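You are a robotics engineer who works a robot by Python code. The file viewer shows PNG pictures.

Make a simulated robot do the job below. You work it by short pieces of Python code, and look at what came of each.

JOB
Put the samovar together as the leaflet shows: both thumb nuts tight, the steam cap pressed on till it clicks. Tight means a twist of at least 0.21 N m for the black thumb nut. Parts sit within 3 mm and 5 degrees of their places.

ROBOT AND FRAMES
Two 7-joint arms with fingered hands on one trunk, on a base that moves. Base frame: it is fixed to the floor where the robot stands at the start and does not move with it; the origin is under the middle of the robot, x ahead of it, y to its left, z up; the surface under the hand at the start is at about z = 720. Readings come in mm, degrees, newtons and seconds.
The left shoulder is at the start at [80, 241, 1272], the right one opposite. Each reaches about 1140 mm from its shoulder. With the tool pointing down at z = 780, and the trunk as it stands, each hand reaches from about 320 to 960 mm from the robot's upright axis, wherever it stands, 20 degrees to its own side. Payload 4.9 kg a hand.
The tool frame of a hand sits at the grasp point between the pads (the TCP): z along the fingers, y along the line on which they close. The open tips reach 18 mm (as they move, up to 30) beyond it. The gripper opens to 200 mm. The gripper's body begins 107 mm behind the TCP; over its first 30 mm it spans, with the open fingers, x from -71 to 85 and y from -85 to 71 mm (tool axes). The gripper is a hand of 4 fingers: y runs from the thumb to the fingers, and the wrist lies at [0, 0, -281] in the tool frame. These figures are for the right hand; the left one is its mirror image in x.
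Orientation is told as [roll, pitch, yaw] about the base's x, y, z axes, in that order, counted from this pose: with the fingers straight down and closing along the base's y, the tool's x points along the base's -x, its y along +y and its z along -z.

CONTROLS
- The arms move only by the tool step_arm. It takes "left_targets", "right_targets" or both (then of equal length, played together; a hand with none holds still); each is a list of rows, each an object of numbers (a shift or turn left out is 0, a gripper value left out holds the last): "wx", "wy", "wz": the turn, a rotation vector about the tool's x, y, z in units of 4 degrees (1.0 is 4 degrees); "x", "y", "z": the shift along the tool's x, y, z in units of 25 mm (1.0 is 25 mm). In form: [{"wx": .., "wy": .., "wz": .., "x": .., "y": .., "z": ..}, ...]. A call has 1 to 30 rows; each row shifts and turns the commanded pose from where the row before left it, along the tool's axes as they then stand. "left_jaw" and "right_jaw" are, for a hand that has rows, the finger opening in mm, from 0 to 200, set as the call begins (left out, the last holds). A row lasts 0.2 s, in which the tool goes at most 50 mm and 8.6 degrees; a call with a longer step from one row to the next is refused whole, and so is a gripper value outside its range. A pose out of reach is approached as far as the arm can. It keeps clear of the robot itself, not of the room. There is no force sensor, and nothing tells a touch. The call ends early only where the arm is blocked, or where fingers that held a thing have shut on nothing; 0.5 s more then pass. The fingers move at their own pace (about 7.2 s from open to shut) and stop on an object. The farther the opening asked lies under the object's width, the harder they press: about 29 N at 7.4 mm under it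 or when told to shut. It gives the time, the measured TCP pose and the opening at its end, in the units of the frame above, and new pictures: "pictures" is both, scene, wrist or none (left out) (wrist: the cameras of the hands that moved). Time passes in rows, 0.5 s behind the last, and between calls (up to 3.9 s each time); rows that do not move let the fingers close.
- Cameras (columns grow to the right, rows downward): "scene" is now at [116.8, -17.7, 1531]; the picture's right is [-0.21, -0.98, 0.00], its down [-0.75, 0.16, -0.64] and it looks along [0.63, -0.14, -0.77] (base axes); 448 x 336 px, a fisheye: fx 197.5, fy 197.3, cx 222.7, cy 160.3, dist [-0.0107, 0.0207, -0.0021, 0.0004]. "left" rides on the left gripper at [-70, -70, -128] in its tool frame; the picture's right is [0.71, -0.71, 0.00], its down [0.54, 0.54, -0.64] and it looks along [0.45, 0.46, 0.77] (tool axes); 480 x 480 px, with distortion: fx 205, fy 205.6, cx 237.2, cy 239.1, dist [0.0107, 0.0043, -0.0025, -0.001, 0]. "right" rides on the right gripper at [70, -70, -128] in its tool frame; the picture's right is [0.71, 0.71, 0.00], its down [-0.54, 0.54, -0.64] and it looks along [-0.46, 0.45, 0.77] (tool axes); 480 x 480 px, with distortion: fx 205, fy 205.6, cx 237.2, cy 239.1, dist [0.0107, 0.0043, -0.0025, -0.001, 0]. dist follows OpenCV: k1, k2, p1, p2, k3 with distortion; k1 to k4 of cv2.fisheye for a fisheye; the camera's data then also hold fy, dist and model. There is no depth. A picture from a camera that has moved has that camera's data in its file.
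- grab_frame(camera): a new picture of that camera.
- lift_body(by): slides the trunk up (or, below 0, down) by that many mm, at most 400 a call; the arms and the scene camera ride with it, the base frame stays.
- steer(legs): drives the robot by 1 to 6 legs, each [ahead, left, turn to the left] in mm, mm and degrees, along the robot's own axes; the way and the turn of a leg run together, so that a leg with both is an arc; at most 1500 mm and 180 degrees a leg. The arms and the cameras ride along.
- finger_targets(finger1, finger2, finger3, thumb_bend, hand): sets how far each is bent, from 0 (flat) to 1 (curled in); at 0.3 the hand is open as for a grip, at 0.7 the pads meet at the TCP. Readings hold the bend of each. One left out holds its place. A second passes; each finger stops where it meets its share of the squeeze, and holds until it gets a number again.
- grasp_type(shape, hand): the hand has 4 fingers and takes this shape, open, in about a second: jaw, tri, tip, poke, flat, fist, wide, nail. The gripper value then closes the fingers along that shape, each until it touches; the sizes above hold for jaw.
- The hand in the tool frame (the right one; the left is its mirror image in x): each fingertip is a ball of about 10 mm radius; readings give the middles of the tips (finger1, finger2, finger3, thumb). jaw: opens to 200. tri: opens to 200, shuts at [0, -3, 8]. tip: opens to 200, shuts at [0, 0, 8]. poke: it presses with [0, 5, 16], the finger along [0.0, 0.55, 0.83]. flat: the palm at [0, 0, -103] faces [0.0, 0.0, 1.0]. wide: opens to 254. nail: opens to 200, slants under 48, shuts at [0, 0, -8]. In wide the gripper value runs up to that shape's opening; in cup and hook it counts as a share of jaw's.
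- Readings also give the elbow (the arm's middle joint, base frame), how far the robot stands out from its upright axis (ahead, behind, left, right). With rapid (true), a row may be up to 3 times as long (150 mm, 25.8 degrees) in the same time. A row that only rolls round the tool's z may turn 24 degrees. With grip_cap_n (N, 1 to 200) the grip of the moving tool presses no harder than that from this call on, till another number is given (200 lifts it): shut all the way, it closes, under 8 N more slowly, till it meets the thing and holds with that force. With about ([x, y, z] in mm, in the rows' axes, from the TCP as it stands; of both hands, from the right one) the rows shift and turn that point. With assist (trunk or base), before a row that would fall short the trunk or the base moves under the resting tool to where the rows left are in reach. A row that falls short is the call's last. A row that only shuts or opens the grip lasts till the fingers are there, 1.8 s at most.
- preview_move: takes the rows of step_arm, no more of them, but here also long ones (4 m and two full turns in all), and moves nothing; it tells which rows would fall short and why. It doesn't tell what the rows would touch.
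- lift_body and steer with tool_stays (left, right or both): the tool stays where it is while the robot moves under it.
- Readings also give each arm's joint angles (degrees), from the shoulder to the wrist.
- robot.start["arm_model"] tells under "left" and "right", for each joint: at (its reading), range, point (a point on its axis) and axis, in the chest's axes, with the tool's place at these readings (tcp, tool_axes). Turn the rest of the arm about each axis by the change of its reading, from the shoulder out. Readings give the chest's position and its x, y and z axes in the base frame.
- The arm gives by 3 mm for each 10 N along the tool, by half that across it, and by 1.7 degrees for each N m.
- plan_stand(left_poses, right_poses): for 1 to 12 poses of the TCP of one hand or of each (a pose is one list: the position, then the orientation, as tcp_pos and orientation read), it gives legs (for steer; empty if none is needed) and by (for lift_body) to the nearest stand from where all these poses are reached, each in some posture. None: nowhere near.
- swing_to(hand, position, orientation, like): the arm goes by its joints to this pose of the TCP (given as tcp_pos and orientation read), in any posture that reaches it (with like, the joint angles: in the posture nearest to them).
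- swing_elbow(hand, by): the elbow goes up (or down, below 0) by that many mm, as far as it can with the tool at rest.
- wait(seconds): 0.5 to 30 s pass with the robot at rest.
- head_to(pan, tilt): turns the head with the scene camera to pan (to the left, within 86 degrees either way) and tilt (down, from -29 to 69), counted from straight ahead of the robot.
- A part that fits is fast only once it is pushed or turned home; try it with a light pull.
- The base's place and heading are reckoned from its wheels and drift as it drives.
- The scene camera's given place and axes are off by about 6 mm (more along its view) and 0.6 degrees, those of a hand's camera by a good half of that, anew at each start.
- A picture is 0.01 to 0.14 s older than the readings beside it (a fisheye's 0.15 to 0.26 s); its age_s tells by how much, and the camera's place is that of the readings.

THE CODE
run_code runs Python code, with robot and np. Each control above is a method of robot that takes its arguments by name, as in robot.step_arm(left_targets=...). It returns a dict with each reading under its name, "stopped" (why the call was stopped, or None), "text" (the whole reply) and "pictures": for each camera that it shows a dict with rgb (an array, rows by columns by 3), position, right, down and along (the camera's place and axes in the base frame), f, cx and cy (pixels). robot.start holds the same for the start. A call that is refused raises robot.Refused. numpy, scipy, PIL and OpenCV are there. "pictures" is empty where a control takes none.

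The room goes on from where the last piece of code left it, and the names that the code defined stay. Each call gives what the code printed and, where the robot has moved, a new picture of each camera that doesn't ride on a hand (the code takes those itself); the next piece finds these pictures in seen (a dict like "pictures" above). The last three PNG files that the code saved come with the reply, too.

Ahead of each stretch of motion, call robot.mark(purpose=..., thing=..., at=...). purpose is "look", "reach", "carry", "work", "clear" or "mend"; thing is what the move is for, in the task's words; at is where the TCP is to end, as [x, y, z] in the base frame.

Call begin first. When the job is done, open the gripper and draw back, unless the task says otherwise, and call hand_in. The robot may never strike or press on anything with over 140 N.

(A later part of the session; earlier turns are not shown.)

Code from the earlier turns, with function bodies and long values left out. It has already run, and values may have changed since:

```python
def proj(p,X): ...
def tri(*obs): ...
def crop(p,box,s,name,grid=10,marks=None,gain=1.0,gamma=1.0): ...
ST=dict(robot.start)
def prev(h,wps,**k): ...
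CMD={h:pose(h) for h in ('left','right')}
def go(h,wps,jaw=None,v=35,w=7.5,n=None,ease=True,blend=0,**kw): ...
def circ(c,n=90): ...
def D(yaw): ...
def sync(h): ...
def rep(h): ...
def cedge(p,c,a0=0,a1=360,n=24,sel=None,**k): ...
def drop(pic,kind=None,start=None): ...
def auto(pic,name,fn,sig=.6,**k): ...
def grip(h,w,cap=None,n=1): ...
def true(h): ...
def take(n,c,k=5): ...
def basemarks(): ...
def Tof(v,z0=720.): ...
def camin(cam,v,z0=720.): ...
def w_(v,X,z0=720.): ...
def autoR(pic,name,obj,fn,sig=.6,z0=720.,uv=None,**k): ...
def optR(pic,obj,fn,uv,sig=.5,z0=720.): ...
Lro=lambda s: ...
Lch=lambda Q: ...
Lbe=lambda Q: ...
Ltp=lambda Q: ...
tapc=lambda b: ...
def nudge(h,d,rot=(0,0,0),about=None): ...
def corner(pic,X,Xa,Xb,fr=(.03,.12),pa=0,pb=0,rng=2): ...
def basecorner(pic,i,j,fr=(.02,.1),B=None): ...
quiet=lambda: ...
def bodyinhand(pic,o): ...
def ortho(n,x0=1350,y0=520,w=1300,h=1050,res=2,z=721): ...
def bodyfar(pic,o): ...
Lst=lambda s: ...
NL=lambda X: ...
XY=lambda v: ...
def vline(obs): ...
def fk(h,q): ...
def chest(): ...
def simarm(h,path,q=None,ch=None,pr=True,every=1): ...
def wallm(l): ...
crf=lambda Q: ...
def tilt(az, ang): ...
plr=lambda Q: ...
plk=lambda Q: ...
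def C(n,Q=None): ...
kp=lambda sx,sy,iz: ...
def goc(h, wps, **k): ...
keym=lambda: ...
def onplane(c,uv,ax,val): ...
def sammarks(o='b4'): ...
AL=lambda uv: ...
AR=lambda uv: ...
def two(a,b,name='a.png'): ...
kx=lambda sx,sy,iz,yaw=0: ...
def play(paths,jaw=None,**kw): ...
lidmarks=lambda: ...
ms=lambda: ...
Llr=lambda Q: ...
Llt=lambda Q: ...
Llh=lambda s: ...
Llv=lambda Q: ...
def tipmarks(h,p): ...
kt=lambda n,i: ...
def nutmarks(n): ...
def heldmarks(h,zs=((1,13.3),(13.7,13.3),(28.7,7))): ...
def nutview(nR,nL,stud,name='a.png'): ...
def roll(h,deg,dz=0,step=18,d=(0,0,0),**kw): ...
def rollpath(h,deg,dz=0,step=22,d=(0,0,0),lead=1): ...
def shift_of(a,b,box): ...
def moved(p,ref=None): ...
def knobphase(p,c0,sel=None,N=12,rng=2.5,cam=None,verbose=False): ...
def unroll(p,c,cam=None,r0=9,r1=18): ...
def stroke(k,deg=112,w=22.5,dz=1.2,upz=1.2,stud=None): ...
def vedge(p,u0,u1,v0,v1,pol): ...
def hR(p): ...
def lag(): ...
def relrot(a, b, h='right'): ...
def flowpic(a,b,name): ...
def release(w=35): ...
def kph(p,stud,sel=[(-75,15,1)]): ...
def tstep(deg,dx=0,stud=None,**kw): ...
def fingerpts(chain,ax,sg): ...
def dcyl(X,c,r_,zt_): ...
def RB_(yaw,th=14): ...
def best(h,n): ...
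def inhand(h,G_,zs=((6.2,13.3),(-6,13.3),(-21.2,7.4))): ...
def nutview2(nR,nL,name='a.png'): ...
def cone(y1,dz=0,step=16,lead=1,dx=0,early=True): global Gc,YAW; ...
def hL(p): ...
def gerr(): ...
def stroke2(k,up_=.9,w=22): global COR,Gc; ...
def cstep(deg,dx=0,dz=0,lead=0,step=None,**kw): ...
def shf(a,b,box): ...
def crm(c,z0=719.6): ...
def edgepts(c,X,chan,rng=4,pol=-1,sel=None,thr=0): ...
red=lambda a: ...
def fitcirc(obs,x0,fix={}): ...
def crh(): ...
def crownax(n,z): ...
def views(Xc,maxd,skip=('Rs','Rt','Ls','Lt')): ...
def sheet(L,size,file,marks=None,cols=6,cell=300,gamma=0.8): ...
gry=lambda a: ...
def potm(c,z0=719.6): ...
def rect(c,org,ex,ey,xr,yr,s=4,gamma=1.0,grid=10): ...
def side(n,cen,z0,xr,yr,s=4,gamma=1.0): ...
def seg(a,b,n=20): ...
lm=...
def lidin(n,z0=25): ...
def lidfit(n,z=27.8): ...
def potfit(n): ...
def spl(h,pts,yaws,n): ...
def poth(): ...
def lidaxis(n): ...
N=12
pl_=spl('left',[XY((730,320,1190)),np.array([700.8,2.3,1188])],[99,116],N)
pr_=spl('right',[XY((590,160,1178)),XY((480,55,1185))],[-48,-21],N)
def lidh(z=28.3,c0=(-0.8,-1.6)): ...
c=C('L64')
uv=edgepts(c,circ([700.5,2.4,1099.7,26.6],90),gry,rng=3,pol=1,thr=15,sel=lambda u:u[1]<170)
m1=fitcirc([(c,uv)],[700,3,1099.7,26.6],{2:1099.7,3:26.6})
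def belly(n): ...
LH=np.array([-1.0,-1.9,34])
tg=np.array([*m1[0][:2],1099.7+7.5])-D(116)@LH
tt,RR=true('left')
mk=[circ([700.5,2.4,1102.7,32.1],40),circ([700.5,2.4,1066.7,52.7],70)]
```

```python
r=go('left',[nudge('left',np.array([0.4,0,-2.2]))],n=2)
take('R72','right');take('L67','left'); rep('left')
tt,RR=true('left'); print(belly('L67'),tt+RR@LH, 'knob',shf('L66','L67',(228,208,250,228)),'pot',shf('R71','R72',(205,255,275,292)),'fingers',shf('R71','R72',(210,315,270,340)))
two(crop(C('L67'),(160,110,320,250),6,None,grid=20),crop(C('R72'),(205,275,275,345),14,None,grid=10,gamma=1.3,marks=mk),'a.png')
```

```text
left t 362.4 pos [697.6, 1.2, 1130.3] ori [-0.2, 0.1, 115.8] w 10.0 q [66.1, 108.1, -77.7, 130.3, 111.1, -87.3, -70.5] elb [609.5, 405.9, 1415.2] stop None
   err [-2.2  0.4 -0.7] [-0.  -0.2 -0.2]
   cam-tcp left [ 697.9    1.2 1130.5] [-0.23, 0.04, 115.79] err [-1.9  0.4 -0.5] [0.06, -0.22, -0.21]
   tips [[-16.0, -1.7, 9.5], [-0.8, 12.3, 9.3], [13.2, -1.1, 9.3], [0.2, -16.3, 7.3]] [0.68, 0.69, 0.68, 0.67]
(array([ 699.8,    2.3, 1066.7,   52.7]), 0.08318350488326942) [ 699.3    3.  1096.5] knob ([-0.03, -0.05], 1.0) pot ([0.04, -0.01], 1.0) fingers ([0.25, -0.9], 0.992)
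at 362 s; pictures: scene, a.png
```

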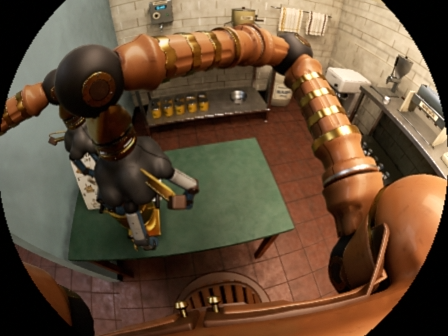

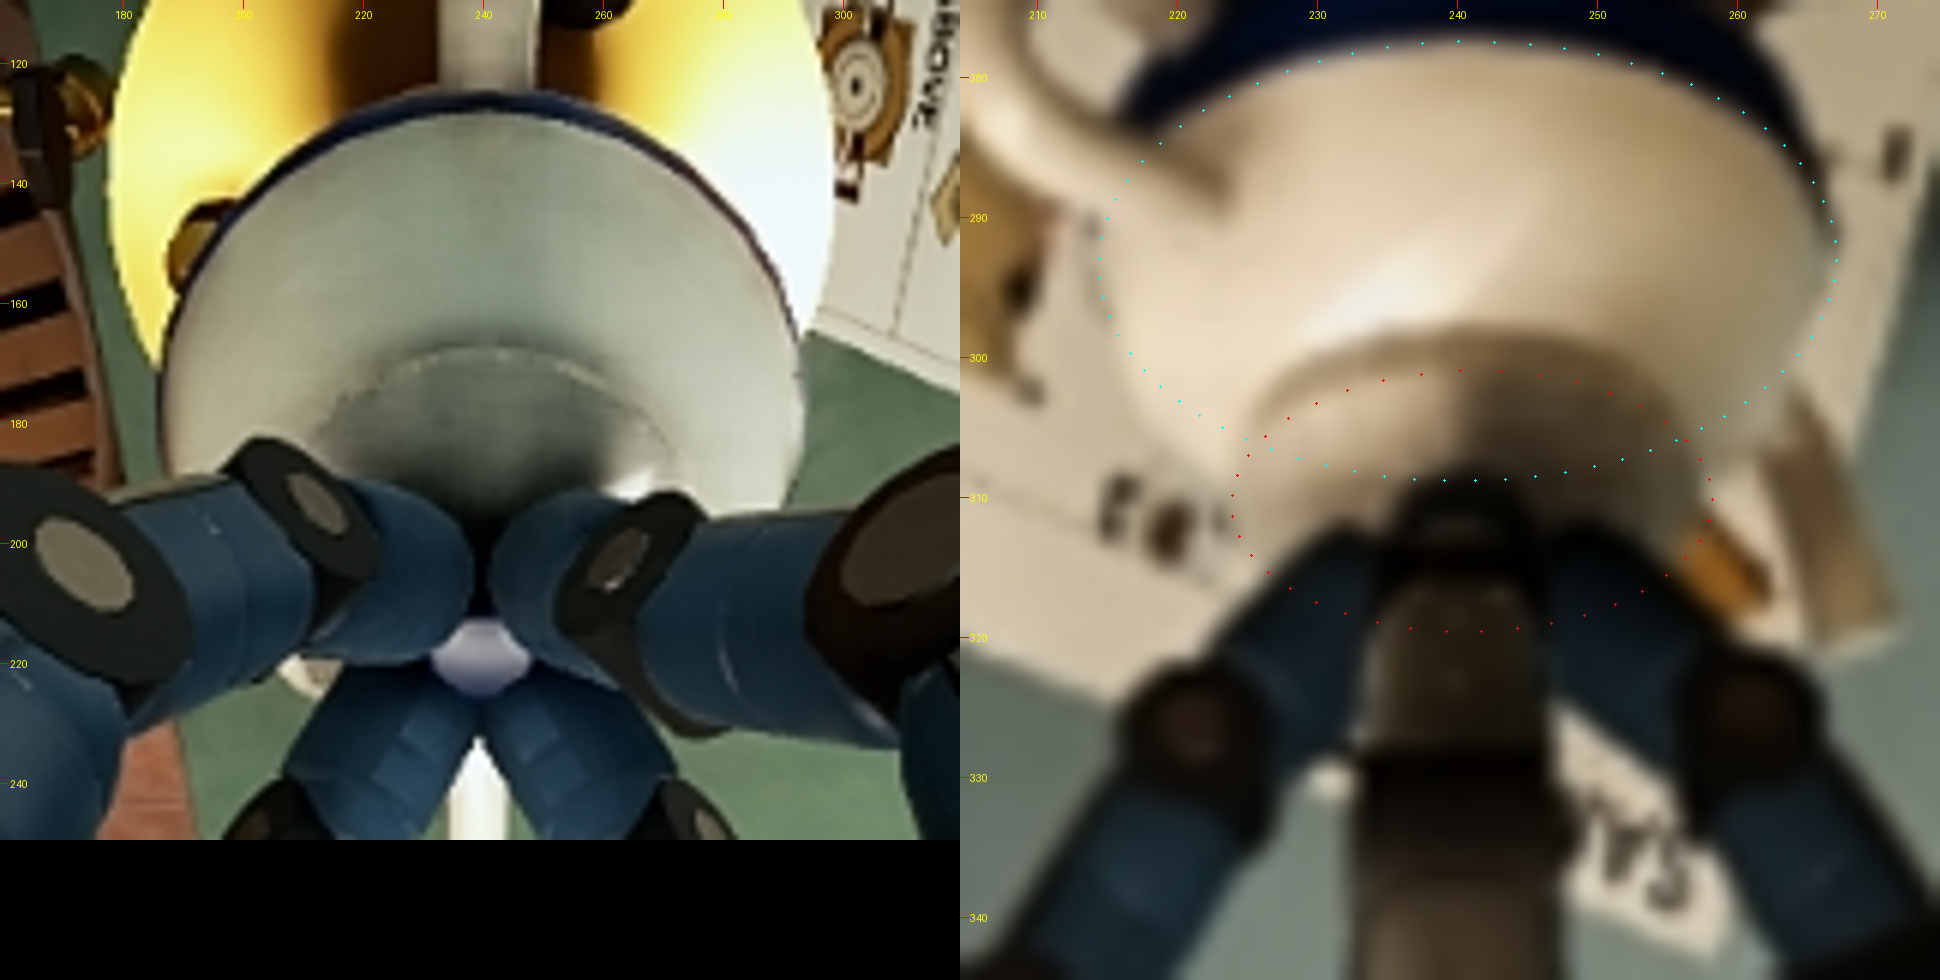

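```python
end=XY((665,400,1215))
robot.mark(purpose="clear",thing="teapot lid",at=[float(x) for x in end])
tl,Rl=CMD['left']
pl_=[(tl+np.array([0,0,z]),Rl) for z in (0.2,0.6,5)]
CMD['left']=pl_[-1]
rest=spl('left',[tl+np.array([0,0,45]),tl+np.array([0,0,85]),end],[116,116,116],10)
CMD['left']=(tl,Rl)
r=play({'left':pl_+rest},jaw={'left':90})
take('R73','right');take('L68','left');take('S20','scene'); rep('left')
print('pot',shf('R69','R73',(205,255,275,292)))
def upr(n,box,s,**k): return crop(C(n),box,s,None,grid=1000,**k).rotate(180)
two(upr('L68',(165,130,315,310),6),upr('R73',(165,150,315,330),6),'a.png')
print(ST['stands out'])
```

```text
left t 366.8 pos [759.1, 166.7, 1212.3] ori [-0.1, 0.2, 115.8] w 89.6 q [82.5, 103.9, -67.4, 118.6, 113.1, -102.1, -94.9] elb [516.1, 494.2, 1390.5] stop None
   err [ 1.   1.  -2.7] [-0.1 -0.2 -0.2]
   cam-tcp left [ 758.7  166.5 1212.3] [-0.09, 0.16, 115.81] err [ 0.5  0.8 -2.7] [-0.1, -0.15, -0.19]
   tips [[-54.0, -0.1, 7.5], [0.0, 54.1, 8.2], [54.9, 0.5, 7.7], [0.3, -55.1, 8.6]] [0.52, 0.52, 0.52, 0.52]
pot ([0.04, 0.25], 0.989)
[603.0, 300.0, 751.0, 361.0]
at 367 s; pictures: scene, a.png
```

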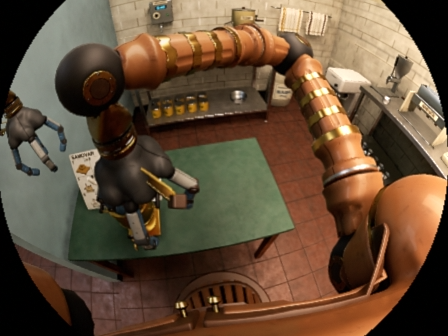

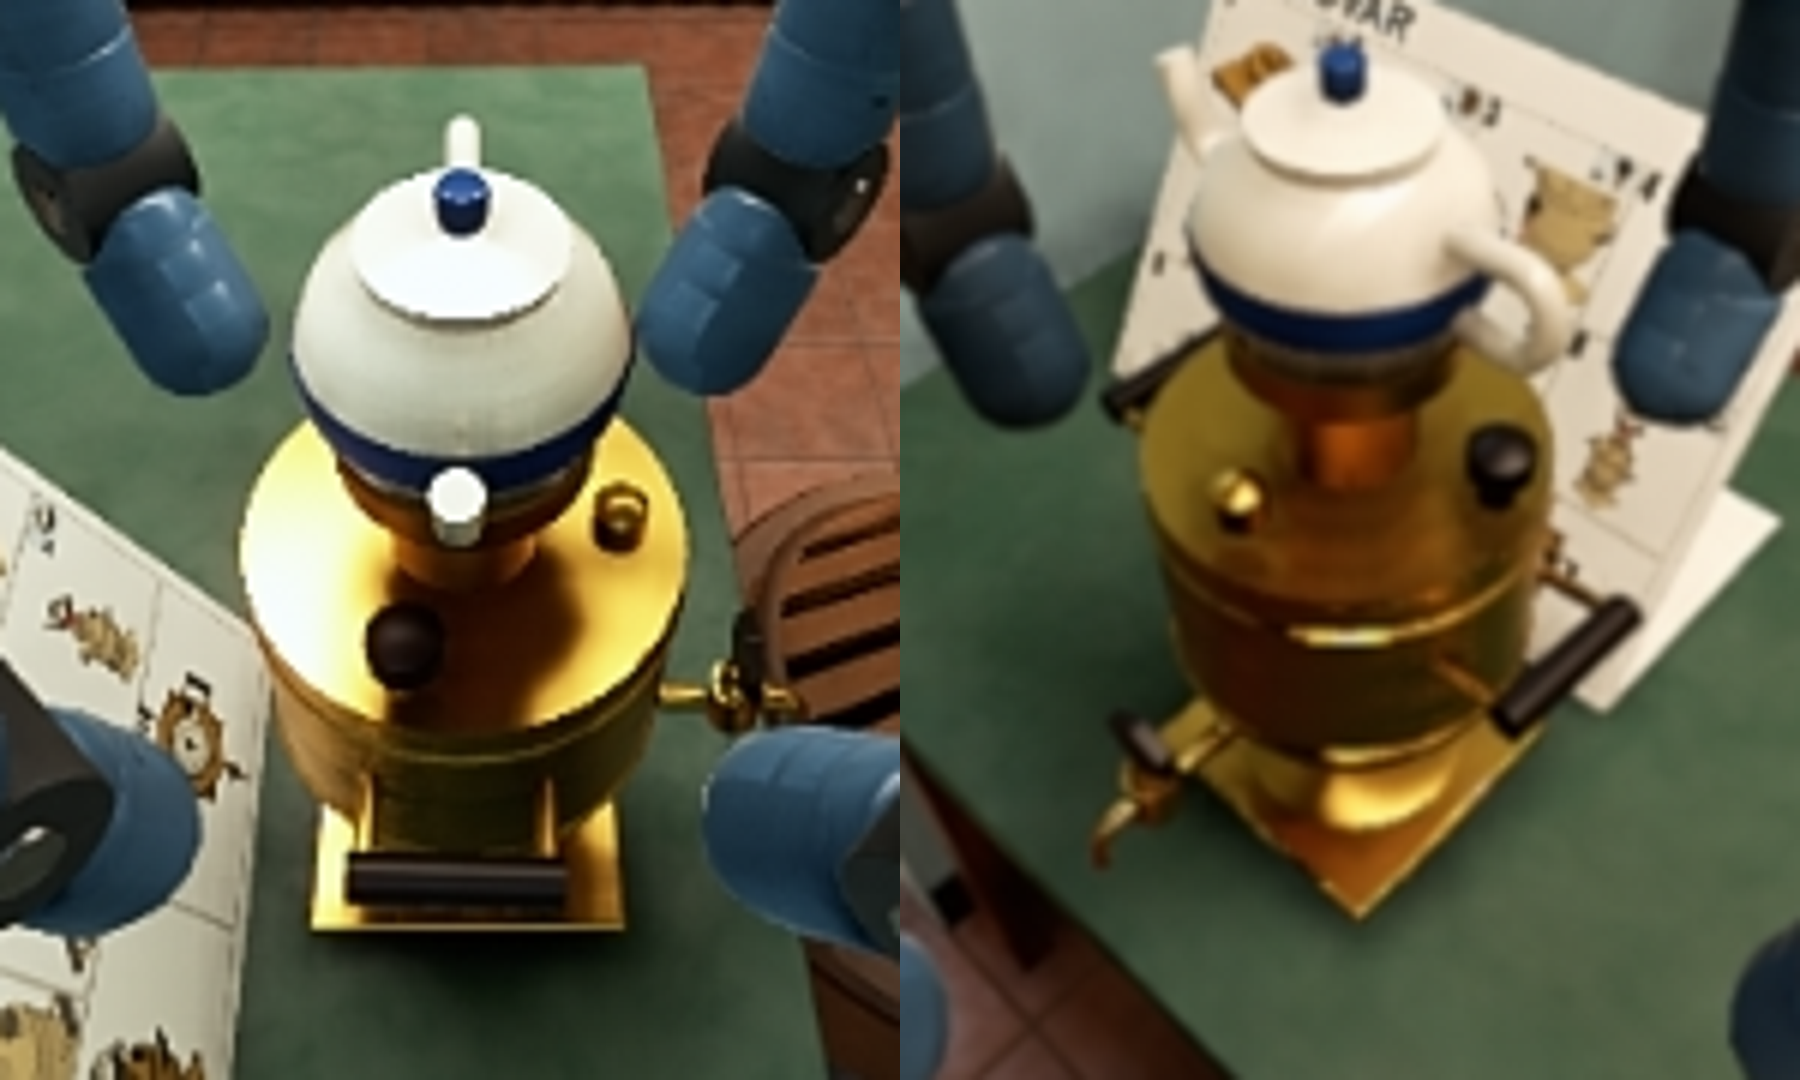

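```python
a,b=C('L68'),C('R73')
def blue(c,X,r=9):
    u,v=np.round(proj(c,X)[0]).astype(int); im=np.array(c['rgb']).astype(float)[v-r:v+r+1,u-r:u+r+1]
    m=(im[...,2]>im[...,0]+12)&(im[...,0]<120); ys,xs=np.nonzero(m); return (xs.mean()+u-r,ys.mean()+v-r)
K=np.array([700.5,2.4,1117.]); print('knob',tri((a,blue(a,K)),(b,blue(b,K))))
ob=[(c,edgepts(c,circ([700.4,2.9,959.4,82.8],120),red,rng=2.5,thr=20,sel=s)) for c,s in ((a,lambda u:u[1]<232 and (u[0]<215 or u[0]>268)),(b,lambda u:240<u[1]<268 and u[0]>262))]
print('samovar lid',fitcirc(ob,[700.4,2.9,959.4,82.8],{2:959.4,3:82.8}))
ob=[(c,edgepts(c,circ([700.4,2.4,1066.7,52.7],90),red,rng=2.5,thr=25,sel=s)) for c,s in ((a,lambda u:u[1]<248),(b,lambda u:u[1]<285 and u[0]>220))]
print('teapot',fitcirc(ob,[700.4,2.4,1066.7,52.7],{3:52.7}))
sp=tri((a,(315-457/6,310-493/6)),(b,(315-(1175-900)/6,330-58/6)));d=sp[0][:2]-np.array([700.4,2.4]);print('spout',sp,np.degrees(np.arctan2(d[1],d[0])))
two(crop(a,(0,0,480,480),2,None,grid=1000,marks=lm).rotate(180),crop(b,(0,0,480,480),2,None,grid=1000,marks=lm).rotate(180),'a.png')
```

```text
knob (array([ 701.1,    1.5, 1117. ]), array([0.3, 0.3]))
samovar lid (array([701.5,   2.8, 959.4,  82.8]), 0.3826306636082961)
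teapot (array([ 700.8,    0.8, 1066.4,   52.7]), 0.16433723937284483)
spout (array([ 729.1,   79.4, 1091.4]), array([1., 1.])) 69.5727267094852
at 367 s; pictures: a.png
```

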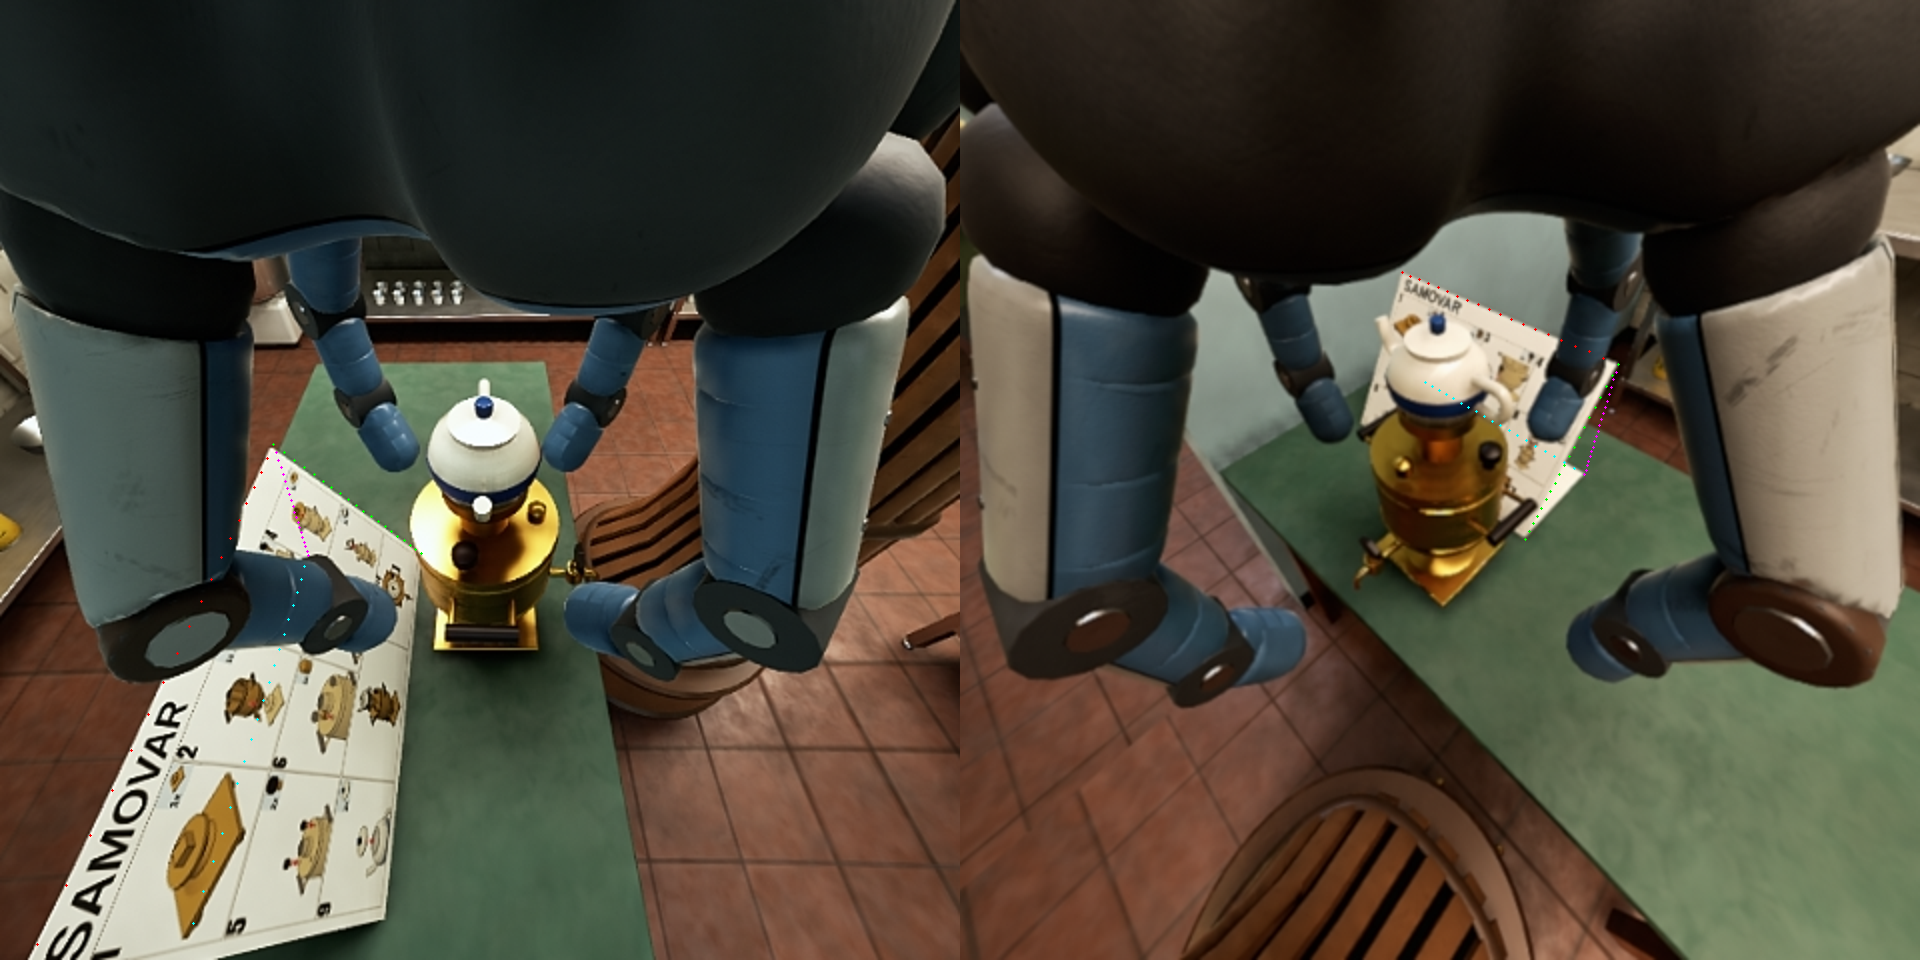

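Request:
hand_in()

```text
Handed in.
```

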